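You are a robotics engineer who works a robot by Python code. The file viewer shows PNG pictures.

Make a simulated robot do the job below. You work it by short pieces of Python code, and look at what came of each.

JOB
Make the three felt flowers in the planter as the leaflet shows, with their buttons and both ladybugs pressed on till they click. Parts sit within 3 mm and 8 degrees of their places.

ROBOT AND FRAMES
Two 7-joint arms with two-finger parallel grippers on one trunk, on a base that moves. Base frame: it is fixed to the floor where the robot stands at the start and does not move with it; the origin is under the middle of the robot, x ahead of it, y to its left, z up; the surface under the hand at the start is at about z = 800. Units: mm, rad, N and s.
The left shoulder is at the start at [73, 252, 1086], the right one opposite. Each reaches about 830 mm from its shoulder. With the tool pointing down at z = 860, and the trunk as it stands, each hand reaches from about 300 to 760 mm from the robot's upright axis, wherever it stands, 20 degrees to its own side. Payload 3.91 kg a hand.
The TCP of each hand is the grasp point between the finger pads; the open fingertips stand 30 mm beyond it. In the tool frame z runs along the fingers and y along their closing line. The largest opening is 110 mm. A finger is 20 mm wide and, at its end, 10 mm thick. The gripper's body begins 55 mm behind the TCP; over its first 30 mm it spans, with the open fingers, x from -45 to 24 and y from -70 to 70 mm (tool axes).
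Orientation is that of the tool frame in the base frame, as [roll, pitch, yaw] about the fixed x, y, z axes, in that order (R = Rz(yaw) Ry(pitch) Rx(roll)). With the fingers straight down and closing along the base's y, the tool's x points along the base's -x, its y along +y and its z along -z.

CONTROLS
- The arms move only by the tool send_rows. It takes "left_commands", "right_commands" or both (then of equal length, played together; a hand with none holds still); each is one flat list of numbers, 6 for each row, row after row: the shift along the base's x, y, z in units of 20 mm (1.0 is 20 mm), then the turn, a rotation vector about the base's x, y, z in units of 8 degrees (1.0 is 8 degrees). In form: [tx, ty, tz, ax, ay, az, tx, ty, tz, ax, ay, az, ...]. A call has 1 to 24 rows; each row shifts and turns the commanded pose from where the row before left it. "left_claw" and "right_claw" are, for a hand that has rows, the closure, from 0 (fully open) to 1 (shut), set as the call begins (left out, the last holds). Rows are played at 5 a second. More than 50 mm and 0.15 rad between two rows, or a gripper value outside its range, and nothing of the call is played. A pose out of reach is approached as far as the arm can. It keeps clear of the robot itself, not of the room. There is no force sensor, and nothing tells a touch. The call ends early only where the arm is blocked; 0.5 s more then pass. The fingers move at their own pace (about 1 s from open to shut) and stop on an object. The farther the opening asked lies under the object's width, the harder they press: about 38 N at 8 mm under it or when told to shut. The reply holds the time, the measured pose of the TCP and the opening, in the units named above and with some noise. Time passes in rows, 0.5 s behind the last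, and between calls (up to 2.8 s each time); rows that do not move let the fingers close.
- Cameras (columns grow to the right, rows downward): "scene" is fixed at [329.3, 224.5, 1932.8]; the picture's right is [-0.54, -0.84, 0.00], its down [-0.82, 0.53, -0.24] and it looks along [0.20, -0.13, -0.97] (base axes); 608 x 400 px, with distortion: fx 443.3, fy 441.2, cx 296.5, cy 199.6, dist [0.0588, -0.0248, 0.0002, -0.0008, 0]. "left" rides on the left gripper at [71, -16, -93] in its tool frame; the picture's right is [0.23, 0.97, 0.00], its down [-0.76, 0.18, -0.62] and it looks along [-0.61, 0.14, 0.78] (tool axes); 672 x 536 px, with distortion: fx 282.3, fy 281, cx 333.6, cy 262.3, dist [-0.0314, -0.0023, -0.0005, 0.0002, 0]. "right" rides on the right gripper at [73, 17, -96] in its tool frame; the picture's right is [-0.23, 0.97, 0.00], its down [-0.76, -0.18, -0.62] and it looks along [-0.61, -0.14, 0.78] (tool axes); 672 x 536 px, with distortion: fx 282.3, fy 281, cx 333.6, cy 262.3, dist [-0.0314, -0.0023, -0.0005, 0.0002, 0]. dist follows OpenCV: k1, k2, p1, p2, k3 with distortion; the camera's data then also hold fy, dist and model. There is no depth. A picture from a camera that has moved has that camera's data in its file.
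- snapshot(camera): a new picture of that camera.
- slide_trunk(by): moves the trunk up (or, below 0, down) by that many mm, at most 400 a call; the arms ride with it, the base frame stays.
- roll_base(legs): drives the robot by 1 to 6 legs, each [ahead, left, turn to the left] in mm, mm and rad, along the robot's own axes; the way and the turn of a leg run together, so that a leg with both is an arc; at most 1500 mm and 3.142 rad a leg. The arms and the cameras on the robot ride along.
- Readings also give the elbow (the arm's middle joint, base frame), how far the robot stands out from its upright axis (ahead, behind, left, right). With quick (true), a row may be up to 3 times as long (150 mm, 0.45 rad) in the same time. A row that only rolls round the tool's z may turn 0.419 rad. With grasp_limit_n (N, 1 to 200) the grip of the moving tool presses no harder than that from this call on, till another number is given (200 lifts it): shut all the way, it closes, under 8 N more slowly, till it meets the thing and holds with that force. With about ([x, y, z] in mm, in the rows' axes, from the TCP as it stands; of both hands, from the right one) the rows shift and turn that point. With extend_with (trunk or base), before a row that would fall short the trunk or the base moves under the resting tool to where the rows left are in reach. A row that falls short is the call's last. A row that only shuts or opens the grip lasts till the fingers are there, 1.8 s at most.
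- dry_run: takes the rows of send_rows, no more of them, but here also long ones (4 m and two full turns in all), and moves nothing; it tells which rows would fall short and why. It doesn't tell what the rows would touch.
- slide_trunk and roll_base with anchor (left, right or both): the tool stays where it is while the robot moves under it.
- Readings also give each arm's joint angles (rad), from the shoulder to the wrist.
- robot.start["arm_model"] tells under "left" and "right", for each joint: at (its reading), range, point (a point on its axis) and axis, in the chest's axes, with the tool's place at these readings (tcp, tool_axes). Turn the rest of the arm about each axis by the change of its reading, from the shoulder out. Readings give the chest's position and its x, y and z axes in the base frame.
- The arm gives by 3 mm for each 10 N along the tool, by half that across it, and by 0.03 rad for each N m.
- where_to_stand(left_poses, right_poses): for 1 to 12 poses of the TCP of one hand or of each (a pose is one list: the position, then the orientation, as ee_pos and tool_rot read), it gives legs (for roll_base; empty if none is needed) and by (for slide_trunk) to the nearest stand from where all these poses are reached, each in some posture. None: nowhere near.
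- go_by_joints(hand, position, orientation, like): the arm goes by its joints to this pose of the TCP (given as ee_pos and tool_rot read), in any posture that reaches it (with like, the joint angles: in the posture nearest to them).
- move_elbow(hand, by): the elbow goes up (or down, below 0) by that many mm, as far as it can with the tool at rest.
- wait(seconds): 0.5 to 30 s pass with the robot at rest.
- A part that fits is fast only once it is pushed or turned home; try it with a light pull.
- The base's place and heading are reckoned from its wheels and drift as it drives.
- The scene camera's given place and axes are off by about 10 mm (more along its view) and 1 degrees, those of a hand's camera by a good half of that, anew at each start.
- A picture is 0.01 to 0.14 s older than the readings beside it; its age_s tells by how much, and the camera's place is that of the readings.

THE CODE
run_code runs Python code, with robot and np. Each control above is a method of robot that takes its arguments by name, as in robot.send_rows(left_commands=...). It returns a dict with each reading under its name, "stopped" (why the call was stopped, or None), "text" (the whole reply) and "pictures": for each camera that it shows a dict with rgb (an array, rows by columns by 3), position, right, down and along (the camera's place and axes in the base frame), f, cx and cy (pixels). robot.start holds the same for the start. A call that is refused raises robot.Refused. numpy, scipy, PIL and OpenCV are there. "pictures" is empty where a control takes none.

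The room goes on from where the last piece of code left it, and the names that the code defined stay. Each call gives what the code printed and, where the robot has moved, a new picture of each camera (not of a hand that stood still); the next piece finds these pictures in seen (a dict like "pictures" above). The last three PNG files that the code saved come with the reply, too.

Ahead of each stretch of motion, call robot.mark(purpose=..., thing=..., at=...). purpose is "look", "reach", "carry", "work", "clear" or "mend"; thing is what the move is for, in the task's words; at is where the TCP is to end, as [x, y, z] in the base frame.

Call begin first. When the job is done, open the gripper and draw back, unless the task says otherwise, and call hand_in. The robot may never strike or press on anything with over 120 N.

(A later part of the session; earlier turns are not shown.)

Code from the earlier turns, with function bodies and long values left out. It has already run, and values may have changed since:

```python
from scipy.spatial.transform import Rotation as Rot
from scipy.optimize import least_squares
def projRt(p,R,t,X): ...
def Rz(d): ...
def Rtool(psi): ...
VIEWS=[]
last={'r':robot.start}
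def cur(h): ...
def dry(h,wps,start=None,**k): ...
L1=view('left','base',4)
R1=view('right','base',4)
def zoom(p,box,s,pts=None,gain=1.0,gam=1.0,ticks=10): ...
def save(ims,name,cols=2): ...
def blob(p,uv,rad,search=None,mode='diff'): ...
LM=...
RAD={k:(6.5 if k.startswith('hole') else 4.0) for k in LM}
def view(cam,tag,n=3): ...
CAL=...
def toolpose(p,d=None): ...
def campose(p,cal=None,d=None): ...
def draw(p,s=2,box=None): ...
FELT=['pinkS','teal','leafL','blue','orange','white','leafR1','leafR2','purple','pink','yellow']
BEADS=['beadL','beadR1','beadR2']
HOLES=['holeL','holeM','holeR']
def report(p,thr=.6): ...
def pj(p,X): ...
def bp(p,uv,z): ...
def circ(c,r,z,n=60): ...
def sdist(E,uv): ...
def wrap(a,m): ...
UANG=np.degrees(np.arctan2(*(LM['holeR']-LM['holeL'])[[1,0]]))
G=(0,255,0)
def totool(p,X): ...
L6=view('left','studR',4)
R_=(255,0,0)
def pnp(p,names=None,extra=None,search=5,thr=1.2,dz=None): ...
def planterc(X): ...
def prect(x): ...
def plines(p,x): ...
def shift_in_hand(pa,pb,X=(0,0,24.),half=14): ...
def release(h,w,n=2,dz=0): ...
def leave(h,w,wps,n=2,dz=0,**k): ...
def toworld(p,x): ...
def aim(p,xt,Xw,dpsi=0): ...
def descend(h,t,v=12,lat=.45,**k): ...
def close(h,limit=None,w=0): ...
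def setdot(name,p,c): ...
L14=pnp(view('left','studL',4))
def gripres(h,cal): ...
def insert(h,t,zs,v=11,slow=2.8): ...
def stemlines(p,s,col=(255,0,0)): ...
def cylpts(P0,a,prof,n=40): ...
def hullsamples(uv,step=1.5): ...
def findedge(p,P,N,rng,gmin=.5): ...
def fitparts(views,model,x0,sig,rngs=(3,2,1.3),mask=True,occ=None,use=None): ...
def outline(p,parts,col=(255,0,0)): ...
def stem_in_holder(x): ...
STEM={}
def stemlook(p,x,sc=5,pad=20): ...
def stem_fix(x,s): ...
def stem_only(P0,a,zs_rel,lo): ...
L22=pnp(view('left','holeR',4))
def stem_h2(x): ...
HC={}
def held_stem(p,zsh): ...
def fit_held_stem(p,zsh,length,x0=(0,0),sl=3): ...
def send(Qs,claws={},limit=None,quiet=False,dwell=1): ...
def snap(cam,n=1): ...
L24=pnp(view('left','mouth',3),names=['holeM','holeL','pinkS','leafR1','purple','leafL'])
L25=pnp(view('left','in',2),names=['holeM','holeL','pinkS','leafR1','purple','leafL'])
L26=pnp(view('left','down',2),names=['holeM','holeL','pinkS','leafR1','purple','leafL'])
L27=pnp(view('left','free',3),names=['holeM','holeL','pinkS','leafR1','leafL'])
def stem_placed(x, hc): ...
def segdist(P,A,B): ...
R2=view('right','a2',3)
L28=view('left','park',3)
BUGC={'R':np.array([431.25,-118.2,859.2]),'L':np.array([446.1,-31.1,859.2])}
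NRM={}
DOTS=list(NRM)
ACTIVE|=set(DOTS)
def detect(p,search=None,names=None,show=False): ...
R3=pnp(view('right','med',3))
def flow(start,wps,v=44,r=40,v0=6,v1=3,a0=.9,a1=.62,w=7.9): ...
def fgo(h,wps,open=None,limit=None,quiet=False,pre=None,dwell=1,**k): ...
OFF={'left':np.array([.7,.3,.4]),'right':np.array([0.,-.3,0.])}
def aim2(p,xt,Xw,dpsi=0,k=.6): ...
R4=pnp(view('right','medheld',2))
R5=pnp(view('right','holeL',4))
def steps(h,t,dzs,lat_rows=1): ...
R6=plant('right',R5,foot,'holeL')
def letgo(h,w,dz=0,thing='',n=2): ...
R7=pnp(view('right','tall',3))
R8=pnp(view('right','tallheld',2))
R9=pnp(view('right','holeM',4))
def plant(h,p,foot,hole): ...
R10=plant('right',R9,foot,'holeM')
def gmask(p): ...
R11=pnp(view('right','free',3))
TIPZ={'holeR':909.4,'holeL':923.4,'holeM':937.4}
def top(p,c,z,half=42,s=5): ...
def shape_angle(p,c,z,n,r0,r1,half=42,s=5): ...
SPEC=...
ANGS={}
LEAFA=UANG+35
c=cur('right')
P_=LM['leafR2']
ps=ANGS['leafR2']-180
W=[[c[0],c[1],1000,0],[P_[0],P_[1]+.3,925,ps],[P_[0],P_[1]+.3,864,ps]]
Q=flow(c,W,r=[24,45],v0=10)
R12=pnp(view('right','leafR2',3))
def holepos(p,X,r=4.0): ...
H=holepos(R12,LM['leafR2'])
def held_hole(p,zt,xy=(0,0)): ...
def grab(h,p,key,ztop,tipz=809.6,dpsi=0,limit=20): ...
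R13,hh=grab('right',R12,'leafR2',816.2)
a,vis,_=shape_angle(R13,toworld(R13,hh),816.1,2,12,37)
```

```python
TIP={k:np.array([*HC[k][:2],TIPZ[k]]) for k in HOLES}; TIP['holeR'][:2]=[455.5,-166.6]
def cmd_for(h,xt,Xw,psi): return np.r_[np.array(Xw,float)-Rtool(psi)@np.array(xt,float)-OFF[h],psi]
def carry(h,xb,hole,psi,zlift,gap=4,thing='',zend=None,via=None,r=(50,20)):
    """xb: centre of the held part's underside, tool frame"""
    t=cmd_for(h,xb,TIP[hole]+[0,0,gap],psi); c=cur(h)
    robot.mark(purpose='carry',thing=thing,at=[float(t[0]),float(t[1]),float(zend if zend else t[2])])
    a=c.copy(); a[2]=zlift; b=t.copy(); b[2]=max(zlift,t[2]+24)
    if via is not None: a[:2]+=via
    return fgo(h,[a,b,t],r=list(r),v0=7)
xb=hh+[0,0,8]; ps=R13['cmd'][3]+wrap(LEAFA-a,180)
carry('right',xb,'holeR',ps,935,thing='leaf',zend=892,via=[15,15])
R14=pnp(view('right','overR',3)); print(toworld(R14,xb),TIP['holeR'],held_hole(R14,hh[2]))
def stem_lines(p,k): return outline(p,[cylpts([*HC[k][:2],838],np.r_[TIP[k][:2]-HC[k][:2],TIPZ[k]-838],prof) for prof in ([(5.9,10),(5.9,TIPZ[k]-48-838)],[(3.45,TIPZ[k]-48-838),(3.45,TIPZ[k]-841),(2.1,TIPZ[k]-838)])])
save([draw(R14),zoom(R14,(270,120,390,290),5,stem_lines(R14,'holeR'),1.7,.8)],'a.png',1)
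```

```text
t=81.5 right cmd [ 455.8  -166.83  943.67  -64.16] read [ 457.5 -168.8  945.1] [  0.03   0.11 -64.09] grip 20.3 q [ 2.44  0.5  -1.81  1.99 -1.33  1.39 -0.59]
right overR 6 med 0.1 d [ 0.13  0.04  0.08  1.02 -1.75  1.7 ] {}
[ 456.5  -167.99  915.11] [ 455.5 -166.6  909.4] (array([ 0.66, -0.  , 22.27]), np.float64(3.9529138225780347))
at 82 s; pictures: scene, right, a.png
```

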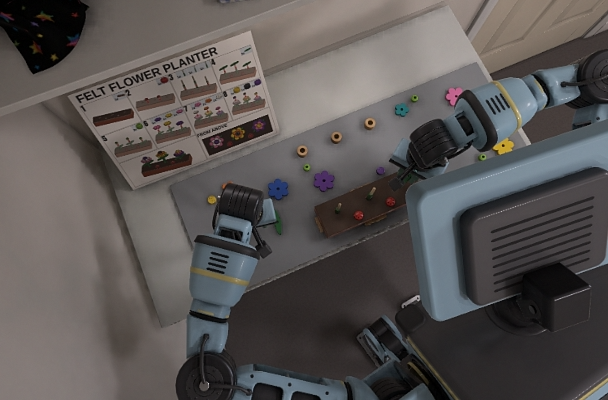

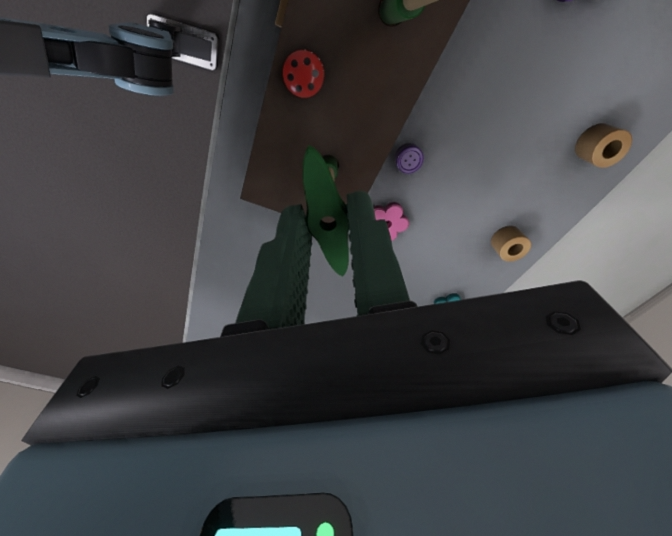

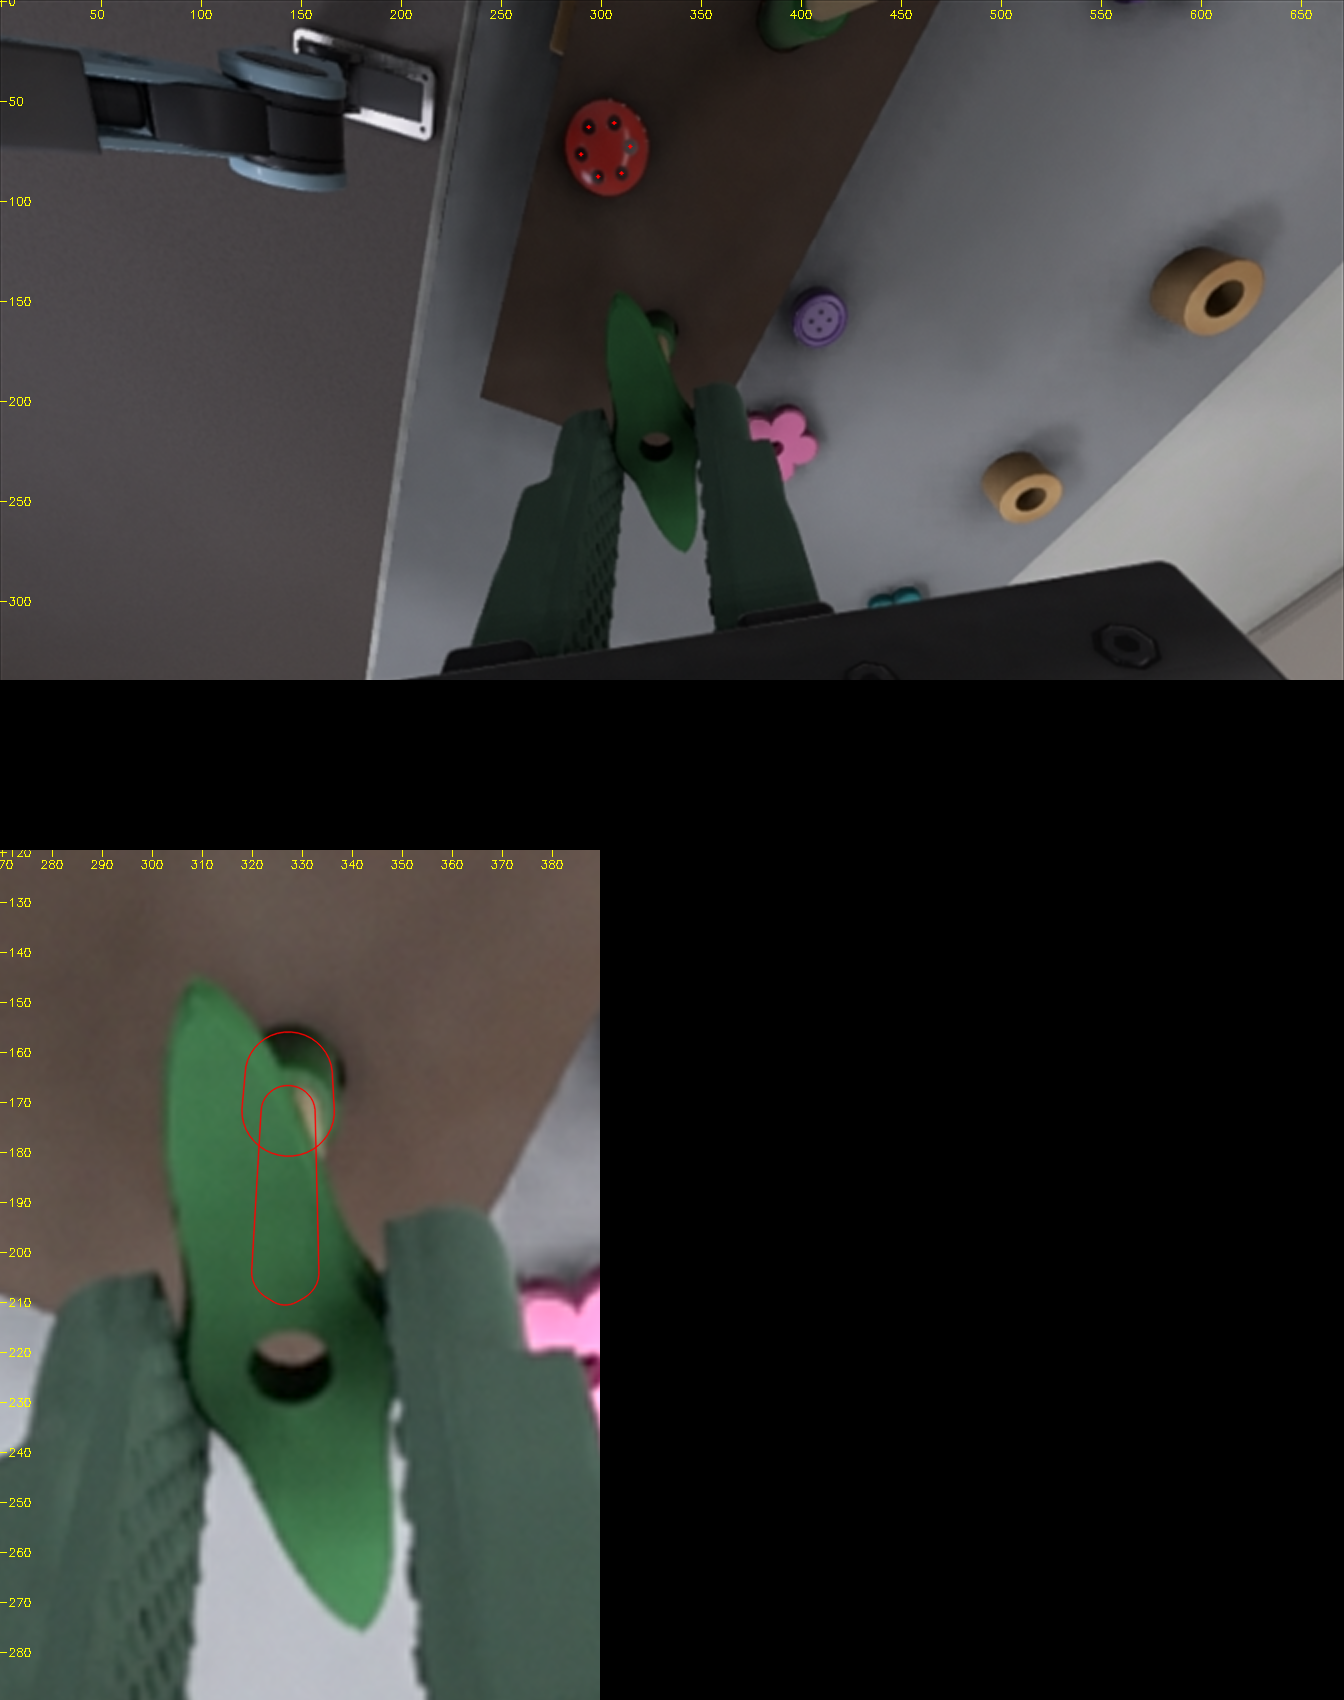

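```python
def pedges(p,x,rng):
    c=prect(x); R,t=campose(p); out=[]
    if 'gm' not in p: p['gm']=gmask(p)
    for i in range(4):
        A,B=c[i],c[(i+1)%4]; e=(B-A)/np.linalg.norm(B-A); nin=np.array([-e[1],e[0],0])
        if (t-A)@nin<12: continue
        s=np.linspace(0,1,(60 if i%2==0 else 20)+2)[1:-1]; X=A+s[:,None]*(B-A); cz=(X-t)@R; ok=(cz[:,2]>20)&(np.hypot(cz[:,0],cz[:,1])<1.5*cz[:,2]); s,X=s[ok],X[ok]
        if not len(s): continue
        uv=pj(p,X); T=pj(p,X+e*.1)-uv; T/=np.linalg.norm(T,axis=1)[:,None]; N=np.c_[-T[:,1],T[:,0]]
        ok=(uv.min(1)>6)&(uv[:,0]<665)&(uv[:,1]<529); s,uv,N=s[ok],uv[ok],N[ok]
        if not len(s): continue
        ok=p['gm'][uv[:,1].astype(int),uv[:,0].astype(int)]>0; s,uv,N=s[ok],uv[ok],N[ok]
        if not len(s): continue
        E,ok=findedge(p,uv,N,rng,.8); out.append((i,s[ok],E[ok],N[ok]))
    return out
def eres(p,R,t,x,ed_):
    c=prect(x); return np.concatenate([[]]+[((projRt(p,R,t,c[i]+s[:,None]*(c[(i+1)%4]-c[i]))-E)*N).sum(1) for i,s,E,N in ed_ if len(s)])
GOOD=[R5,R9,R10,R11,L22,L24,L25,L27,L14,L6]
xp=np.array([462.5,-78.,848,-99.65,135,42.5])
for rng in (3,1.5):
    ED=[(p,pedges(p,xp,rng)) for p in GOOD]
    s=least_squares(lambda x:np.r_[np.concatenate([eres(p,*campose(p),x,e) for p,e in ED]),(x[2]-848)*10,(x[5]-42.5)*10],xp,loss='cauchy',f_scale=.3); xp=s.x; print(xp,np.median(abs(s.fun)),len(s.fun))
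print([ (round(float(np.median(eres(p,*campose(p),xp,e))),2)) for p,e in ED])
# empty holders
for k,c0,vs in (('hdS',STEM['short'],[R2,R3,R7,L28]),('hdM',STEM['med'],[R7]),('hdT',STEM['tall'],[])):
    LM[k]=np.array([c0[0]-.3,c0[1],827.8]); RAD[k]=6.4
    for p in vs:
        b=detect(p,4,[k]); print(k,[bp(p,uv,827.8)[0]-LM[k] for uv in b.values()])
def pnp(p,names=None,search=5,thr=1.2,quiet=False,edges_=True):
    h=p['cam']; rd=p['read']; Rr=Rot.from_euler('xyz',rd[h+'_tool_rot']).as_matrix()
    p['d']=np.r_[Rot.from_matrix(Rr@Rtool(p['cmd'][3]).T).as_rotvec(),np.array(rd[h+'_ee_pos'])-p['cmd'][:3]]
    ob=detect(p,search,names); ed_=[]
    def f(d):
        R,t=campose(p,None,d); Rt,tt=toolpose(p,d); ks=list(ob)
        e=((projRt(p,R,t,np.array([LM[k] for k in ks]))-np.array([ob[k] for k in ks]))/np.array([[.5 if k in NRM or k.startswith('hd') else .25] for k in ks])).ravel() if ks else []
        return np.r_[e,eres(p,R,t,xp,ed_)/.8,(tt-rd[h+'_ee_pos'])/1.0,Rot.from_matrix(Rt@Rr.T).as_rotvec()/.002]
    for it in range(3):
        if edges_: ed_=pedges(p,xp,(3.5,2,1.5)[it])
        s=least_squares(f,p['d'],loss='soft_l1' if it==0 else 'cauchy',f_scale=1.0,x_scale=[.002]*3+[1]*3); p['d']=s.x
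        if it==0: ob=detect(p,2.5,names)
        ob={k:uv for k,uv in ob.items() if np.linalg.norm(uv-pj(p,LM[k])[0])<(thr if it else 2*thr)}
    p['obs']=ob; p['sd']=np.sqrt(np.diag(np.linalg.inv(s.jac.T@s.jac)))[3:]
    if not quiet:
        er=eres(p,*campose(p),xp,ed_); print('  edges',len(er),np.median(abs(er)).round(2) if len(er) else '', 'sd',p['sd'],end=' '); report(p)
    return p
pnp(R14); print(toworld(R14,xb))
```

```text
[461.68 -78.2  847.58 -99.71 135.2   42.5 ] 0.11794013251867227 692
[461.68 -78.2  847.57 -99.71 135.2   42.5 ] 0.1014251915967368 689
[-0.1, -0.0, -0.0, -0.0, 0.1, 0.1, 0.1, -0.1, -0.1, 0.2]
hdS [array([-0.17, -0.35,  0.  ])]
hdS [array([-0.35, -0.36,  0.  ])]
hdS [array([-0.63, -0.61,  0.  ])]
hdS []
hdM [array([-0.75, -0.14,  0.  ])]
  edges 50 0.14 sd [0.26 0.51 0.43] right overR 0 med None d [ 0.15  0.03  0.03  0.32 -1.21  1.9 ] {}
[ 455.81 -167.43  915.3 ]
at 82 s; pictures: none, as the robot has not moved
```

```python
LM['hdS'][:2]+=[-.35,-.4]; LM['hdM'][:2]+=[-.6,-.2]; LM['hdT'][:2]=[642.0,-211.2]
ob=detect(R14,5); print({k:(uv-pj(R14,LM[k])[0]).round(2) for k,uv in ob.items()})
ob=detect(R14,5,['hdS','hdM','hdT']); print({k:(uv-pj(R14,LM[k])[0]).round(2) for k,uv in ob.items()})
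ob=detect(R14,2.5); print(ob.keys())
save([zoom(R14,(220,0,480,230),5,stem_lines(R14,'holeR')+plines(R14,xp)+[(pj(R14,[LM[k] for k in DOTS]),G)],1.7,.8)],'a.png',1)
```

```text
{'dotR3': array([-1.08, -1.6 ]), 'dotR5': array([-1.16, -1.4 ]), 'dotR1': array([-0.93, -1.56]), 'dotR2': array([-1.1 , -1.56]), 'dotR4': array([-0.83, -1.63]), 'dotR0': array([-1.04, -1.56])}
{'hdM': array([ 2.77, -0.92]), 'hdT': array([1.13, 0.05])}
dict_keys(['dotR3', 'dotR5', 'dotR1', 'dotR2', 'dotR4', 'dotR0'])
at 82 s; pictures: a.png
```

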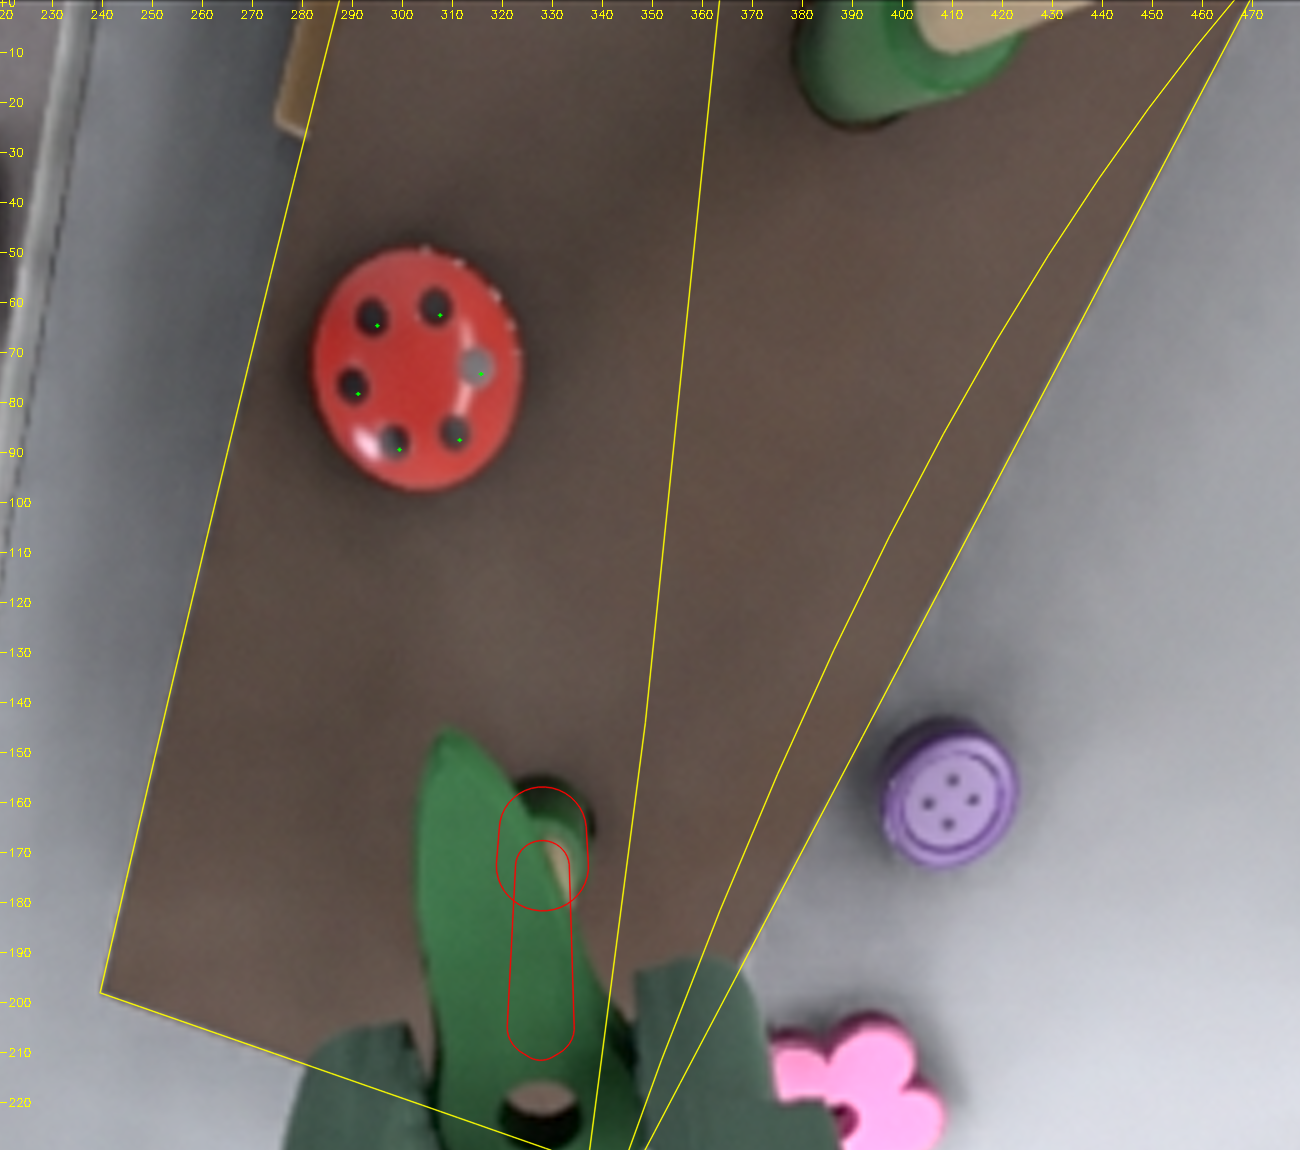

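```python
PB={'L':np.r_[BUGC['L'][:2],20.5],'R':np.r_[BUGC['R'][:2],20.5],'zr':np.array([859.4,6.7])}
def setdots(PB_,out):
    for b in 'LR':
        for i in range(6):
            a=np.radians(PB_[b][2]+60*i); out[f'dot{b}{i}']=np.array([PB_[b][0]+PB_['zr'][1]*np.cos(a),PB_[b][1]+PB_['zr'][1]*np.sin(a),PB_['zr'][0]])
def BA2(iters=3,verbose=1):
    global xp
    V=[p for p in VIEWS if p['obs'] or p.get('ed')]
    P={'left':CAL['left'],'right':CAL['right'],'scene':CAL['scene'],'g':CAL['g'],'odo':CAL['odo'],'offleft':CAL['off']['left'],'offright':CAL['off']['right'],'xp':xp,'bL':PB['L'],'bR':PB['R'],'bz':PB['zr']}
    names=[k for k in LM if k not in NRM and any(k in p['obs'] for p in V)]
    for k in names: P['m'+k]=LM[k]
    for i,p in enumerate(V):
        if p['cam']!='scene': P[f'v{i}']=p['d']
    P={k:np.array(v,float) for k,v in P.items()}; ix={}; n=0
    for k,v in P.items(): ix[k]=np.arange(n,n+len(v)); n+=len(v)
    sg=np.r_[[np.radians(.45)]*3,[6]*3]; X0={k:LM[k].copy() for k in names}
    def glob():
        out=[gripres('left',P)/.3,gripres('right',P)/.3,P['left']/sg,P['right']/sg,P['scene']/sg/1.8,P['odo']/[3,3,.004],P['offleft']/([.003]*3+[1.5]*3),P['offright']/([.003]*3+[1.5]*3),[(P['xp'][5]-42.5)/1]]
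        for grp in (FELT,BEADS,['hdS','hdM','hdT']):
            z=np.array([P['m'+k][2] for k in grp if k in names])
            if len(z): out.append((z-z.mean())/.3)
        out.append([(P['m'+k][2]-P['xp'][2])/.2 for k in HOLES]); out+=[(P['m'+k]-X0[k])/10 for k in names]
        return np.concatenate(out)
    def vres(p,i):
        d=P.get(f'v{i}'); R,t=campose(p,P,d); ks=list(p['obs']); D={}; setdots({'L':P['bL'],'R':P['bR'],'zr':P['bz']},D)
        e=((projRt(p,R,t,np.array([D[k] if k in D else P['m'+k] for k in ks]))-np.array([p['obs'][k] for k in ks]))/np.array([[.4 if k in D or k.startswith('hd') else .25] for k in ks])).ravel() if ks else np.zeros(0)
        e=np.r_[e,eres(p,R,t,P['xp'],p.get('ed',[]))/.8]
        if d is None: return e,len(e)
        h=p['cam']; Rt,tt=toolpose(p,d); rd=p['read']; Rr=Rot.from_euler('xyz',rd[h+'_tool_rot']).as_matrix()
        return np.r_[e,(d-P['off'+h])/np.r_[[.003]*3,[.6]*3]*p.get('wc',.3),(tt-rd[h+'_ee_pos'])/.9,Rot.from_matrix(Rt@Rr.T).as_rotvec()/.002],len(e)
    for it in range(iters):
        H=np.zeros((n,n)); g=np.zeros(n); cost=0
        jobs=[(lambda:(glob(),0),[k for k in P if k[0]!='v' and k[0]!='b'])]
        for i,p in enumerate(V):
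            h=p['cam']; ks=[h]+([] if h=='scene' else ['off'+h,f'v{i}'])+(['odo'] if p['tag']=='start' else [])+(['xp'] if p.get('ed') else [])+['m'+k for k in p['obs'] if k not in NRM]+(['bL','bR','bz'] if any(k in NRM for k in p['obs']) else [])
            jobs.append((lambda p=p,i=i:vres(p,i),ks))
        for fn,ks in jobs:
            r0,m=fn(); cols=[]
            for k in ks:
                for j in range(len(P[k])):
                    P[k][j]+=1e-5; cols.append((fn()[0]-r0)/1e-5); P[k][j]-=1e-5
            J=np.array(cols).T; w=np.ones(len(r0)); w[:m]=1/(1+(r0[:m]/(3 if it==0 else 1.5))**2); idx=np.concatenate([ix[k] for k in ks])
            H[np.ix_(idx,idx)]+=J.T@(J*w[:,None]); g[idx]+=J.T@(w*r0); cost+=(w*r0*r0).sum()
        dx=-np.linalg.solve(H+1e-6*np.eye(n),g)
        for k in P: P[k]+=dx[ix[k]]
    CAL.update({k:P[k] for k in ('left','right','scene','g','odo')}); CAL['off']={'left':P['offleft'],'right':P['offright']}; xp=P['xp']; PB.update(L=P['bL'],R=P['bR'],zr=P['bz']); setdots(PB,LM)
    for k in names: LM[k]=P['m'+k]
    for i,p in enumerate(V):
        if p['cam']!='scene': p['d']=P[f'v{i}']
    u=np.array([57.3]*3+[1]*3); print('cost',round(cost,1),'views',len(V),'L',CAL['left']*u,'R',CAL['right']*u,'\nxp',xp,PB,'off',CAL['off']['left']*u,CAL['off']['right']*u)
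    if verbose>1:
        for k in names: print(k,LM[k])
def pedges(p,x,rng,_old=pedges,inside=12):
    c=prect(x); R,t=campose(p); out=[]
    if 'gm' not in p: p['gm']=gmask(p)
    for i in range(4):
        A,B=c[i],c[(i+1)%4]; e=(B-A)/np.linalg.norm(B-A); nin=np.array([-e[1],e[0],0])
        if (t-A)@nin<2: continue
        s=np.linspace(0,1,(60 if i%2==0 else 20)+2)[1:-1]; X=A+s[:,None]*(B-A); cz=(X-t)@R; ok=(cz[:,2]>20)&(np.hypot(cz[:,0],cz[:,1])<1.5*cz[:,2]); s,X=s[ok],X[ok]
        if not len(s): continue
        uv=pj(p,X); T=pj(p,X+e*.1)-uv; T/=np.linalg.norm(T,axis=1)[:,None]; N=np.c_[-T[:,1],T[:,0]]
        ok=(uv.min(1)>6)&(uv[:,0]<665)&(uv[:,1]<529); s,uv,N=s[ok],uv[ok],N[ok]
        if not len(s): continue
        ok=p['gm'][uv[:,1].astype(int),uv[:,0].astype(int)]>0; s,uv,N=s[ok],uv[ok],N[ok]
        if not len(s): continue
        E,ok=findedge(p,uv,N,rng,.8); out.append((i,s[ok],E[ok],N[ok]))
    return out
HD=['hdS','hdM','hdT']
R14['obs']=detect(R14,4,DOTS+HD)
for p,ks in ((R2,['hdS']),(R3,['hdS']),(R4,['hdS']),(R7,['hdS','hdM']),(R8,['hdS','hdM']),(L28,['hdS'])): p['obs'].update(detect(p,4,ks))
for p in GOOD+[R14,R6,L26,L28,L1,R1]: p['ed']=pedges(p,xp,2.5)
for p in (R6,R10,R13): p['wc']=.02
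BA2(3,2)
for p in (R9,R11,R12,R13,R14,L27): report(p,.5)
ACTIVE|=set(HD)
```

```text
cost 227.6 views 37 L [ -0.08  -0.14  -0.19  13.26   0.12 -10.86] R [-0.43 -0.07 -0.13 -6.45  0.25  3.27] 
xp [462.27 -78.35 847.79 -99.7  134.94  41.97] {'L': array([446.17, -30.91,  20.47]), 'R': array([ 431.26, -117.97,   20.37]), 'zr': array([859.57,   6.63])} off [-0.03  0.01 -0.06  1.07  0.48  0.71] [-0.02  0.01 -0.    0.11 -0.51  0.16]
holeR [ 455.36 -166.61  847.87]
holeM [470.2  -79.86 847.95]
holeL [485.12   7.07 847.82]
pinkS [ 521.1  -218.07  816.04]
teal [ 630.59 -310.33  816.07]
leafL [549.98 146.22 816.1 ]
blue [624.1   96.75 816.8 ]
orange [695.77 203.87 816.29]
white [537.5  288.23 816.14]
leafR1 [ 491.66 -404.61  816.02]
leafR2 [ 344.72 -408.99  816.28]
beadR1 [ 637.47 -357.16  824.1 ]
beadL [632.19   1.13 823.97]
purple [577.18 -17.21 816.75]
pink [ 580.45 -457.2   816.57]
yellow [ 398.   -471.01  816.34]
beadR2 [ 401.34 -403.24  824.04]
hdS [675.95 -13.7  827.68]
hdM [ 659.15 -112.18  827.69]
hdT [ 642.31 -210.77  827.68]
right holeM 17 med 0.08 d [-0.1   0.   -0.   -1.34 -0.78 -0.11] {}
right free 15 med 0.07 d [-0.13 -0.05  0.03  0.33 -1.36 -0.03] {}
right leafR2 3 med 0.04 d [ 0.18  0.05 -0.02 -0.2  -1.38 -0.18] {}
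right leafR2held 2 med 0.01 d [ 0.19  0.08 -0.04 -0.16 -1.62 -1.06] {}
right overR 8 med 0.09 d [ 0.11  0.06  0.07  1.04 -1.87  0.27] {}
left free 9 med 0.1 d [-0.05 -0.02 -0.01  0.62  0.31  0.08] {}
at 82 s; pictures: none, as the robot has not moved
```

```python
for k in HOLES: HC[k]=np.r_[LM[k][:2],847.9,7.22]
def dowel(x,k):
    # x: tip x,y,z
    P0=np.array([*HC[k][:2],836.]); a=np.array(x[:3])-P0; Ln=np.linalg.norm(a)
    return [cylpts(P0,a,[(3.45,Ln-46),(3.45,Ln-3),(2.1,Ln)]),cylpts(P0,a,[(5.9,Ln-50),(5.9,Ln-48)])]
for k,vs in (('holeR',[R9,R10,R11,L27]),('holeL',[R9,R10,R11]),('holeM',[R11])):
    x,e,n=fitparts(vs,lambda x:dowel(x,k),TIP[k],[2,2,1.0 if k=='holeR' else .05],use=[0]); print(k,x,e,n,HC[k][:2]); TIP[k]=x if k=='holeR' else np.r_[x[:2],TIPZ[k]]
zt=toolpose(R13)[1][2]-LM['leafR2'][2]; hh,_=held_hole(R14,zt); xb=hh+[0,0,8]; print(hh,toworld(R14,xb))
```

```text
holeR [ 455.68 -166.21  909.63] 0.19826772745611265 366 [ 455.36 -166.61]
holeL [483.52   5.66 924.84] 0.10037071135505471 328 [485.12   7.07]
holeM [471.2  -80.28 937.41] 0.10559403463153672 100 [470.2  -79.86]
[ 0.65 -0.02 22.34] [ 456.52 -168.07  913.59]
at 82 s; pictures: none, as the robot has not moved
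```

```python
TIP['holeL']=np.array([484.9,6.9,923.6]); TIP['holeM']=np.array([470.8,-80.2,937.6]); TIP['holeR']=np.array([455.6,-166.3,909.6]); TIPZ={k:TIP[k][2] for k in HOLES}
OFF={'left':np.array([.9,.4,.5]),'right':np.array([0.,-.6,.2])}
def start_on(h,p,xb,hole,depth=6.5,k=.6,dpsi=0):
    t=aim2(p,xb,TIP[hole],dpsi,k=k); t[2]=aim(p,xb,TIP[hole])[2]; z0=t[2]; c=cur(h)
    zs=[max(z0+1.8,(c[2]+z0)/2),z0+.5]+list(np.linspace(z0+.5,z0-depth,4)[1:])
    send({h:steps(h,t,zs)})
    q=pnp(view(h,'on',2)); F=toworld(q,xb); print('underside',F,'tip',TIP[hole],'depth',(TIP[hole][2]-F[2]).round(2)); return q
R15=start_on('right',R14,xb,'holeR')
save([zoom(R14,(290,130,370,290),6,None,2,.8),zoom(R15,(290,130,370,290),6,None,2,.8)],'a.png')
```

```text
t=82.8 right cmd [ 455.3  -165.57  933.17  -64.16] read [ 455.1 -167.3  934.6] [  0.03   0.11 -64.09] grip 20.3 q [ 2.43  0.49 -1.82  2.   -1.35  1.37 -0.58]
  edges 47 0.1 sd [0.15 0.17 0.25] right on 8 med 0.14 d [ 0.11  0.03  0.06  0.3  -1.05  0.76] {}
underside [ 455.29 -165.98  903.59] tip [ 455.6 -166.3  909.6] depth 6.01
at 83 s; pictures: scene, right, a.png
```

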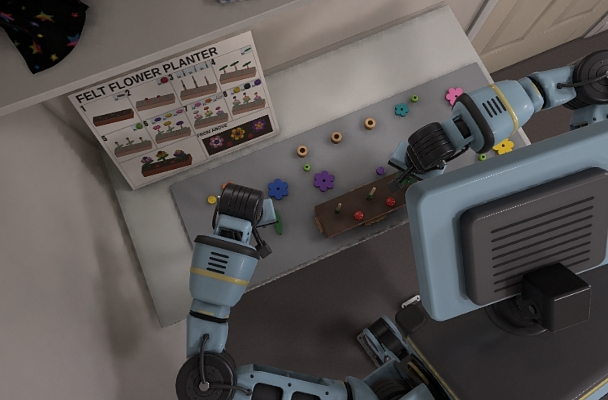

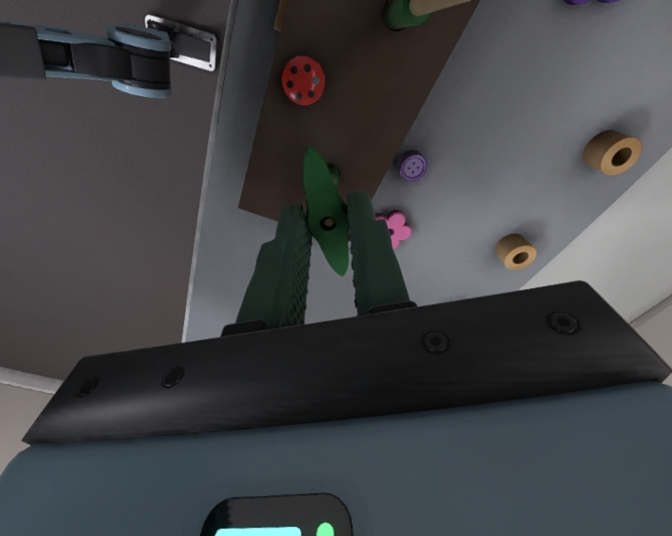

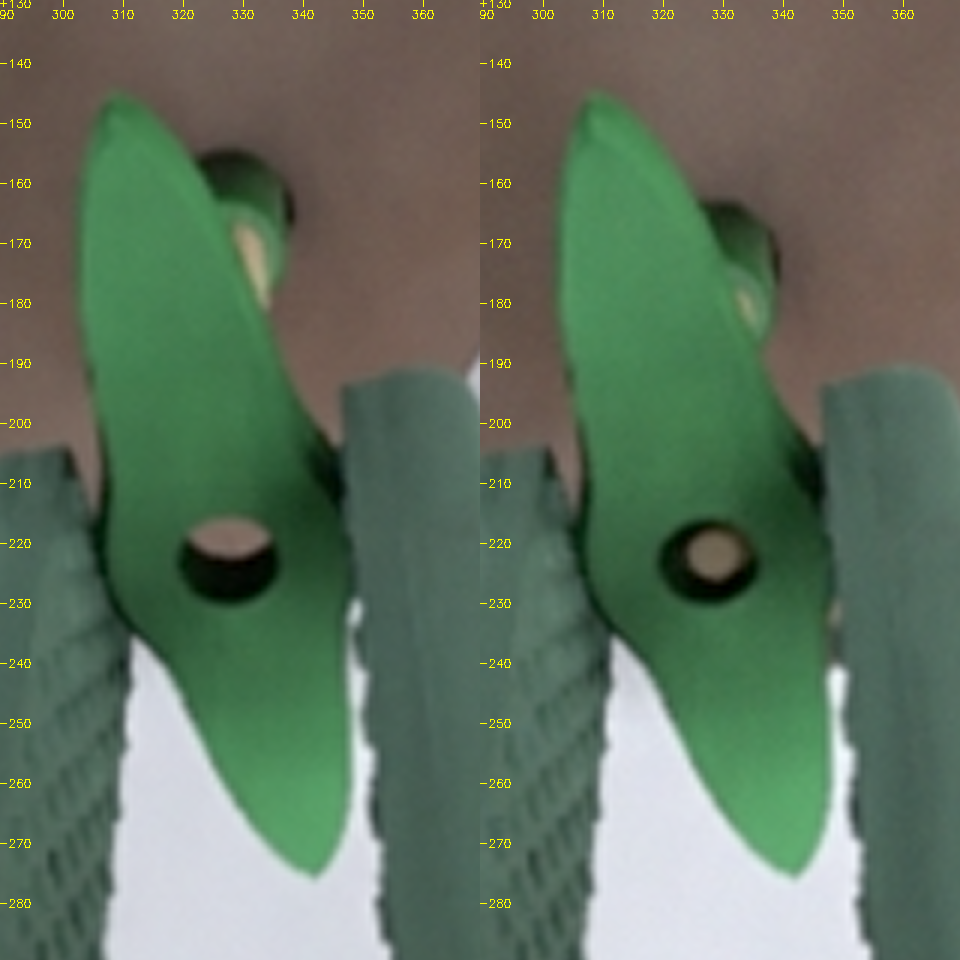

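```python
def slide(h,p,xb,hole,zseat,extra=.4,v=12):
    f=(zseat-836)/(TIP[hole][2]-836); tgt=np.r_[HC[hole][:2]+(TIP[hole][:2]-HC[hole][:2])*f,zseat-extra]
    t=aim(p,xb,tgt); c=cur(h); t[:2]=c[:2]+.6*(t[:2]-c[:2])
    fgo(h,[t],v=v,v0=4,v1=1.8,a0=.7,a1=.6)
    q=pnp(view(h,'seat',2)); print('underside',toworld(q,xb),'seat',zseat); return q
R16=slide('right',R15,xb,'holeR',861.6)
```

```text
t=84.3 right cmd [ 455.39 -165.88  890.78  -64.16] read [ 455.6 -167.   892.5] [  0.15   0.11 -64.09] grip 20.3 q [ 2.35  0.48 -1.86  2.   -1.45  1.32 -0.55]
  edges 44 0.1 sd [0.13 0.11 0.21] right seat 6 med 0.12 d [ 0.14 -0.06  0.1  -0.41 -1.46  1.39] {'dotR4': [0.8, -0.4]}
underside [ 454.72 -166.69  861.82] seat 861.6
at 84 s; pictures: scene, right
```

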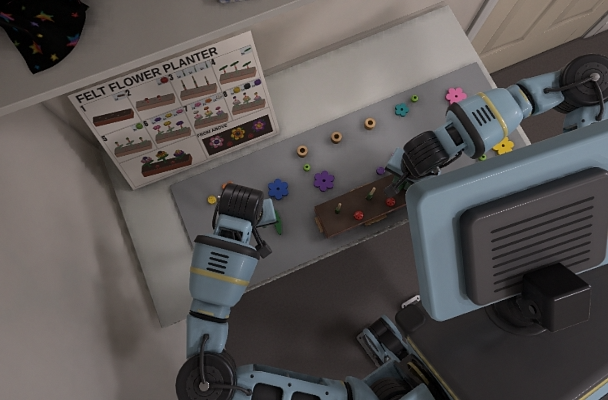

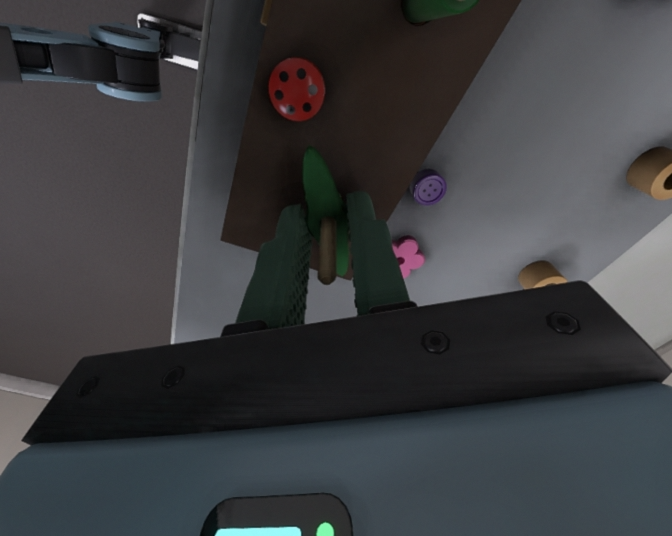

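```python
letgo('right',38,0,'leaf')
R17=pnp(view('right','free',3))
def leaf_outline(c,ang,z):
    t=np.linspace(0,2*np.pi,80); P=np.c_[33.5*np.cos(t),7.7*np.sin(t),0*t]; return P@Rz(ang).T+[c[0],c[1],z]
def petals(c,ang,z,n):
    Rc,rp=(19.6,9.6) if n==6 else (11.9,8.3); out=[]
    for j in range(n):
        a=np.radians(ang+360/n*j); t=a+np.linspace(-1.45,1.45,15); out.append(np.c_[c[0]+Rc*np.cos(a)+rp*np.cos(t),c[1]+Rc*np.sin(a)+rp*np.sin(t),np.full(15,z)])
    return np.vstack(out+[out[0][:1]])
im=zoom(R17,(270,130,390,300),6,[(pj(R17,leaf_outline(HC['holeR'],LEAFA,869.6)),R_,1)],2,.8)
save([im],'a.png')
```

```text
edges 48 0.07 sd [0.12 0.11 0.19] right free 6 med 0.14 d [ 0.15 -0.07  0.13 -0.24 -1.24  1.01] {'dotR4': [0.7, -0.2]}
at 85 s; pictures: scene, right, a.png
```

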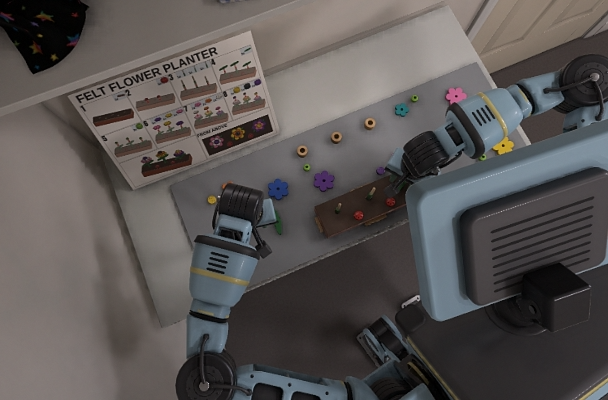

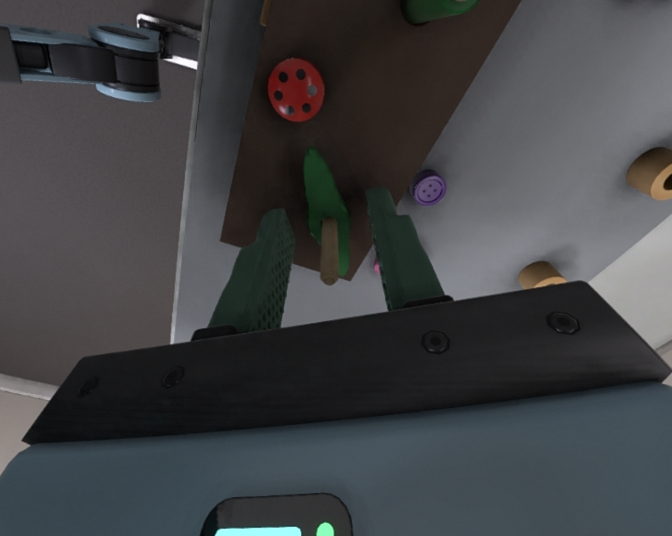

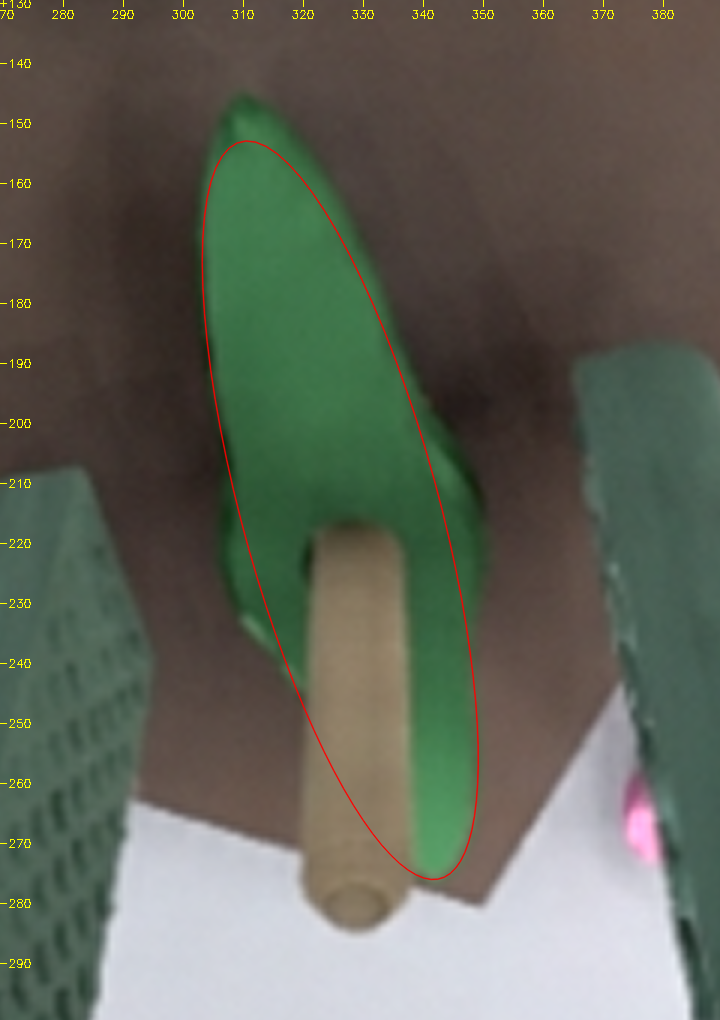

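```python
def dowel2(x,k,L0_=8):
    P0=np.array([*HC[k][:2],836.]); a=np.r_[x[:2],TIPZ[k]]-P0; Ln=np.linalg.norm(a)
    return [cylpts(P0,a,[(3.45,Ln-L0_),(3.45,Ln-3),(2.1,Ln)])]
def tipfit(p,k,vis=25,update=True):
    """tip x,y from the dowel's free end (top 'vis' mm), height taken as known"""
    x=TIP[k][:2].copy(); x0=x.copy()
    for rng in (4,2,1.2):
        uv=pj(p,dowel2(x,k,vis)[0]); P,N=hullsamples(uv,1.); ax=pj(p,TIP[k])[0]-pj(p,TIP[k]-[0,0,vis])[0]; ax/=np.linalg.norm(ax)
        ok=(N@ax>-.25)&(P.min(1)>6)&(P[:,0]<665)
        if 'gm' not in p: p['gm']=gmask(p)
        P,N=P[ok],N[ok]; ok=p['gm'][P[:,1].astype(int),P[:,0].astype(int)]>0
        E,o=findedge(p,P[ok],N[ok],rng,.3); E=E[o]
        s=least_squares(lambda y:np.r_[sdist(E,pj(p,dowel2(y,k,vis)[0])),(y-x0)*.1],x,loss='cauchy',f_scale=.4); x=s.x
    print('tip',k,x,'vs hole',x-HC[k][:2],'med',np.median(abs(s.fun)).round(2),len(E))
    if update: TIP[k][:2]=x
    return outline(p,dowel2(x,k,vis),G)
tipfit(R17,'holeR')
def reach(h,key,psi,w,zup,thing,zh=864,zmid=None,r=(24,45),at=None):
    c=cur(h); P_=(LM[key] if at is None else np.array(at,float))[:2]-OFF[h][:2]
    robot.mark(purpose='reach',thing=thing,at=[float(P_[0]),float(P_[1]),840.])
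    W=[[c[0],c[1],zup,c[3]],[P_[0],P_[1],zmid or max(zh+55,zup-60),psi],[P_[0],P_[1],zh,psi]]
    fgo(h,W,open=w,r=list(r),v0=10); return pnp(view(h,key,3))
R18=reach('right','leafR1',ANGS['leafR1']-180,38,972,'leaf')
H=holepos(R18,LM['leafR1']); a,vis,_=shape_angle(R18,H[0],816.1,*SPEC['leafR1']); print(H,a,toworld(R18,[0,0,30]))
```

```text
tip holeR [ 455.79 -166.4 ] vs hole [0.43 0.2 ] med 0.2 99
t=89.0 right cmd [ 491.66 -404.01  864.   -147.51] read [ 491.4 -406.1  864.7] [  -0.21    0.06 -147.57] grip 38.0 q [ 2.4   1.07 -2.05  1.96 -1.51  1.32  0.28]
  edges 0  sd [0.15 0.17 0.24] right leafR1 2 med 0.02 d [ 0.2   0.06 -0.07 -0.28 -2.03  0.58] {}
(array([ 491.6 , -404.68,  816.02]), np.float64(3.895405607481348), np.float64(0.04996837936225518)) 33.24611320351386 [ 491.35 -405.94  834.58]
at 89 s; pictures: scene, right
```

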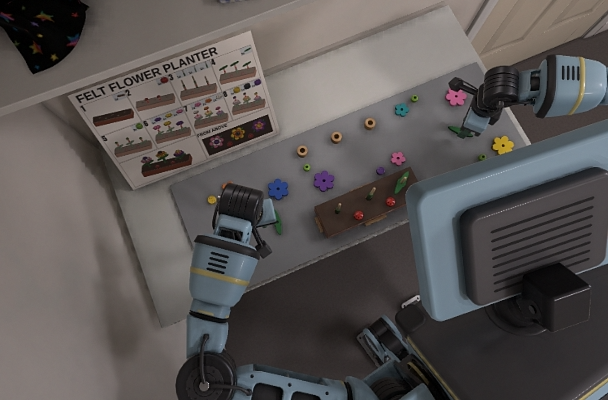

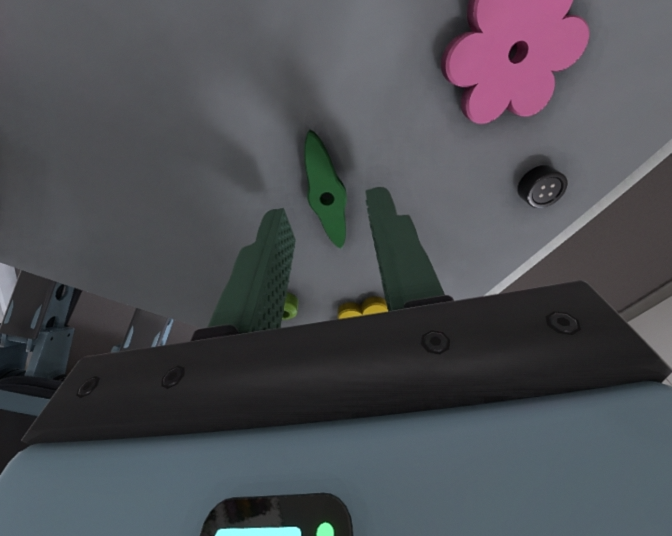

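```python
R19,hh=grab('right',R18,'leafR1',816.1,tipz=810.0)
a,vis,_=shape_angle(R19,toworld(R19,hh),816.1,2,12,37); print('leaf angle',a,'tool',R19['cmd'][3])
xb=hh+[0,0,8]; ps=R19['cmd'][3]+wrap(LEAFA-a,180); print(ps)
assert 15<last['r']['right_grip_width']<24 and -70<ps<-58
carry('right',xb,'holeM',ps,965,thing='leaf',zend=920,r=(70,20))
R20=pnp(view('right','overM',3)); print(toworld(R20,xb),TIP['holeM'],held_hole(R20,hh[2]))
save([draw(R20),zoom(R20,(270,120,390,290),5,stem_lines(R20,'holeM'),1.7,.8)],'a.png',1)
```

```text
t=91.4 right cmd [ 491.83 -403.31  839.57 -147.51] read [ 493.1 -405.   839.2] [  -0.21   -0.06 -147.57] grip 20.4 q [ 2.38  1.05 -2.09  1.95 -1.54  1.26  0.29]
  edges 0  sd [0.22 0.57 0.85] right leafR1held 1 med 0.01 d [ 0.14  0.16 -0.07  0.7  -1.81 -0.37] {}
held hole (tool) [-0.57 -0.07 23.1 ] r 3.9 tips z 809.2
leaf angle 33.681241713913835 tool -147.51111848186417
-65.81973293483532
t=95.2 right cmd [470.63 -79.05 972.5  -65.82] read [471.9 -77.7 973.4] [ -0.09   0.06 -65.81] grip 20.4 q [ 2.44  0.23 -1.72  1.74 -1.26  1.45 -0.54]
  edges 78 0.1 sd [0.22 0.25 0.26] right overM 15 med 0.18 d [-0.02  0.15  0.01  1.05 -0.33  1.84] {}
[471.77 -79.94 943.24] [470.8 -80.2 937.6] (array([-0.47, -0.09, 23.1 ]), np.float64(3.9375458905937353))
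at 95 s; pictures: scene, right, a.png
```

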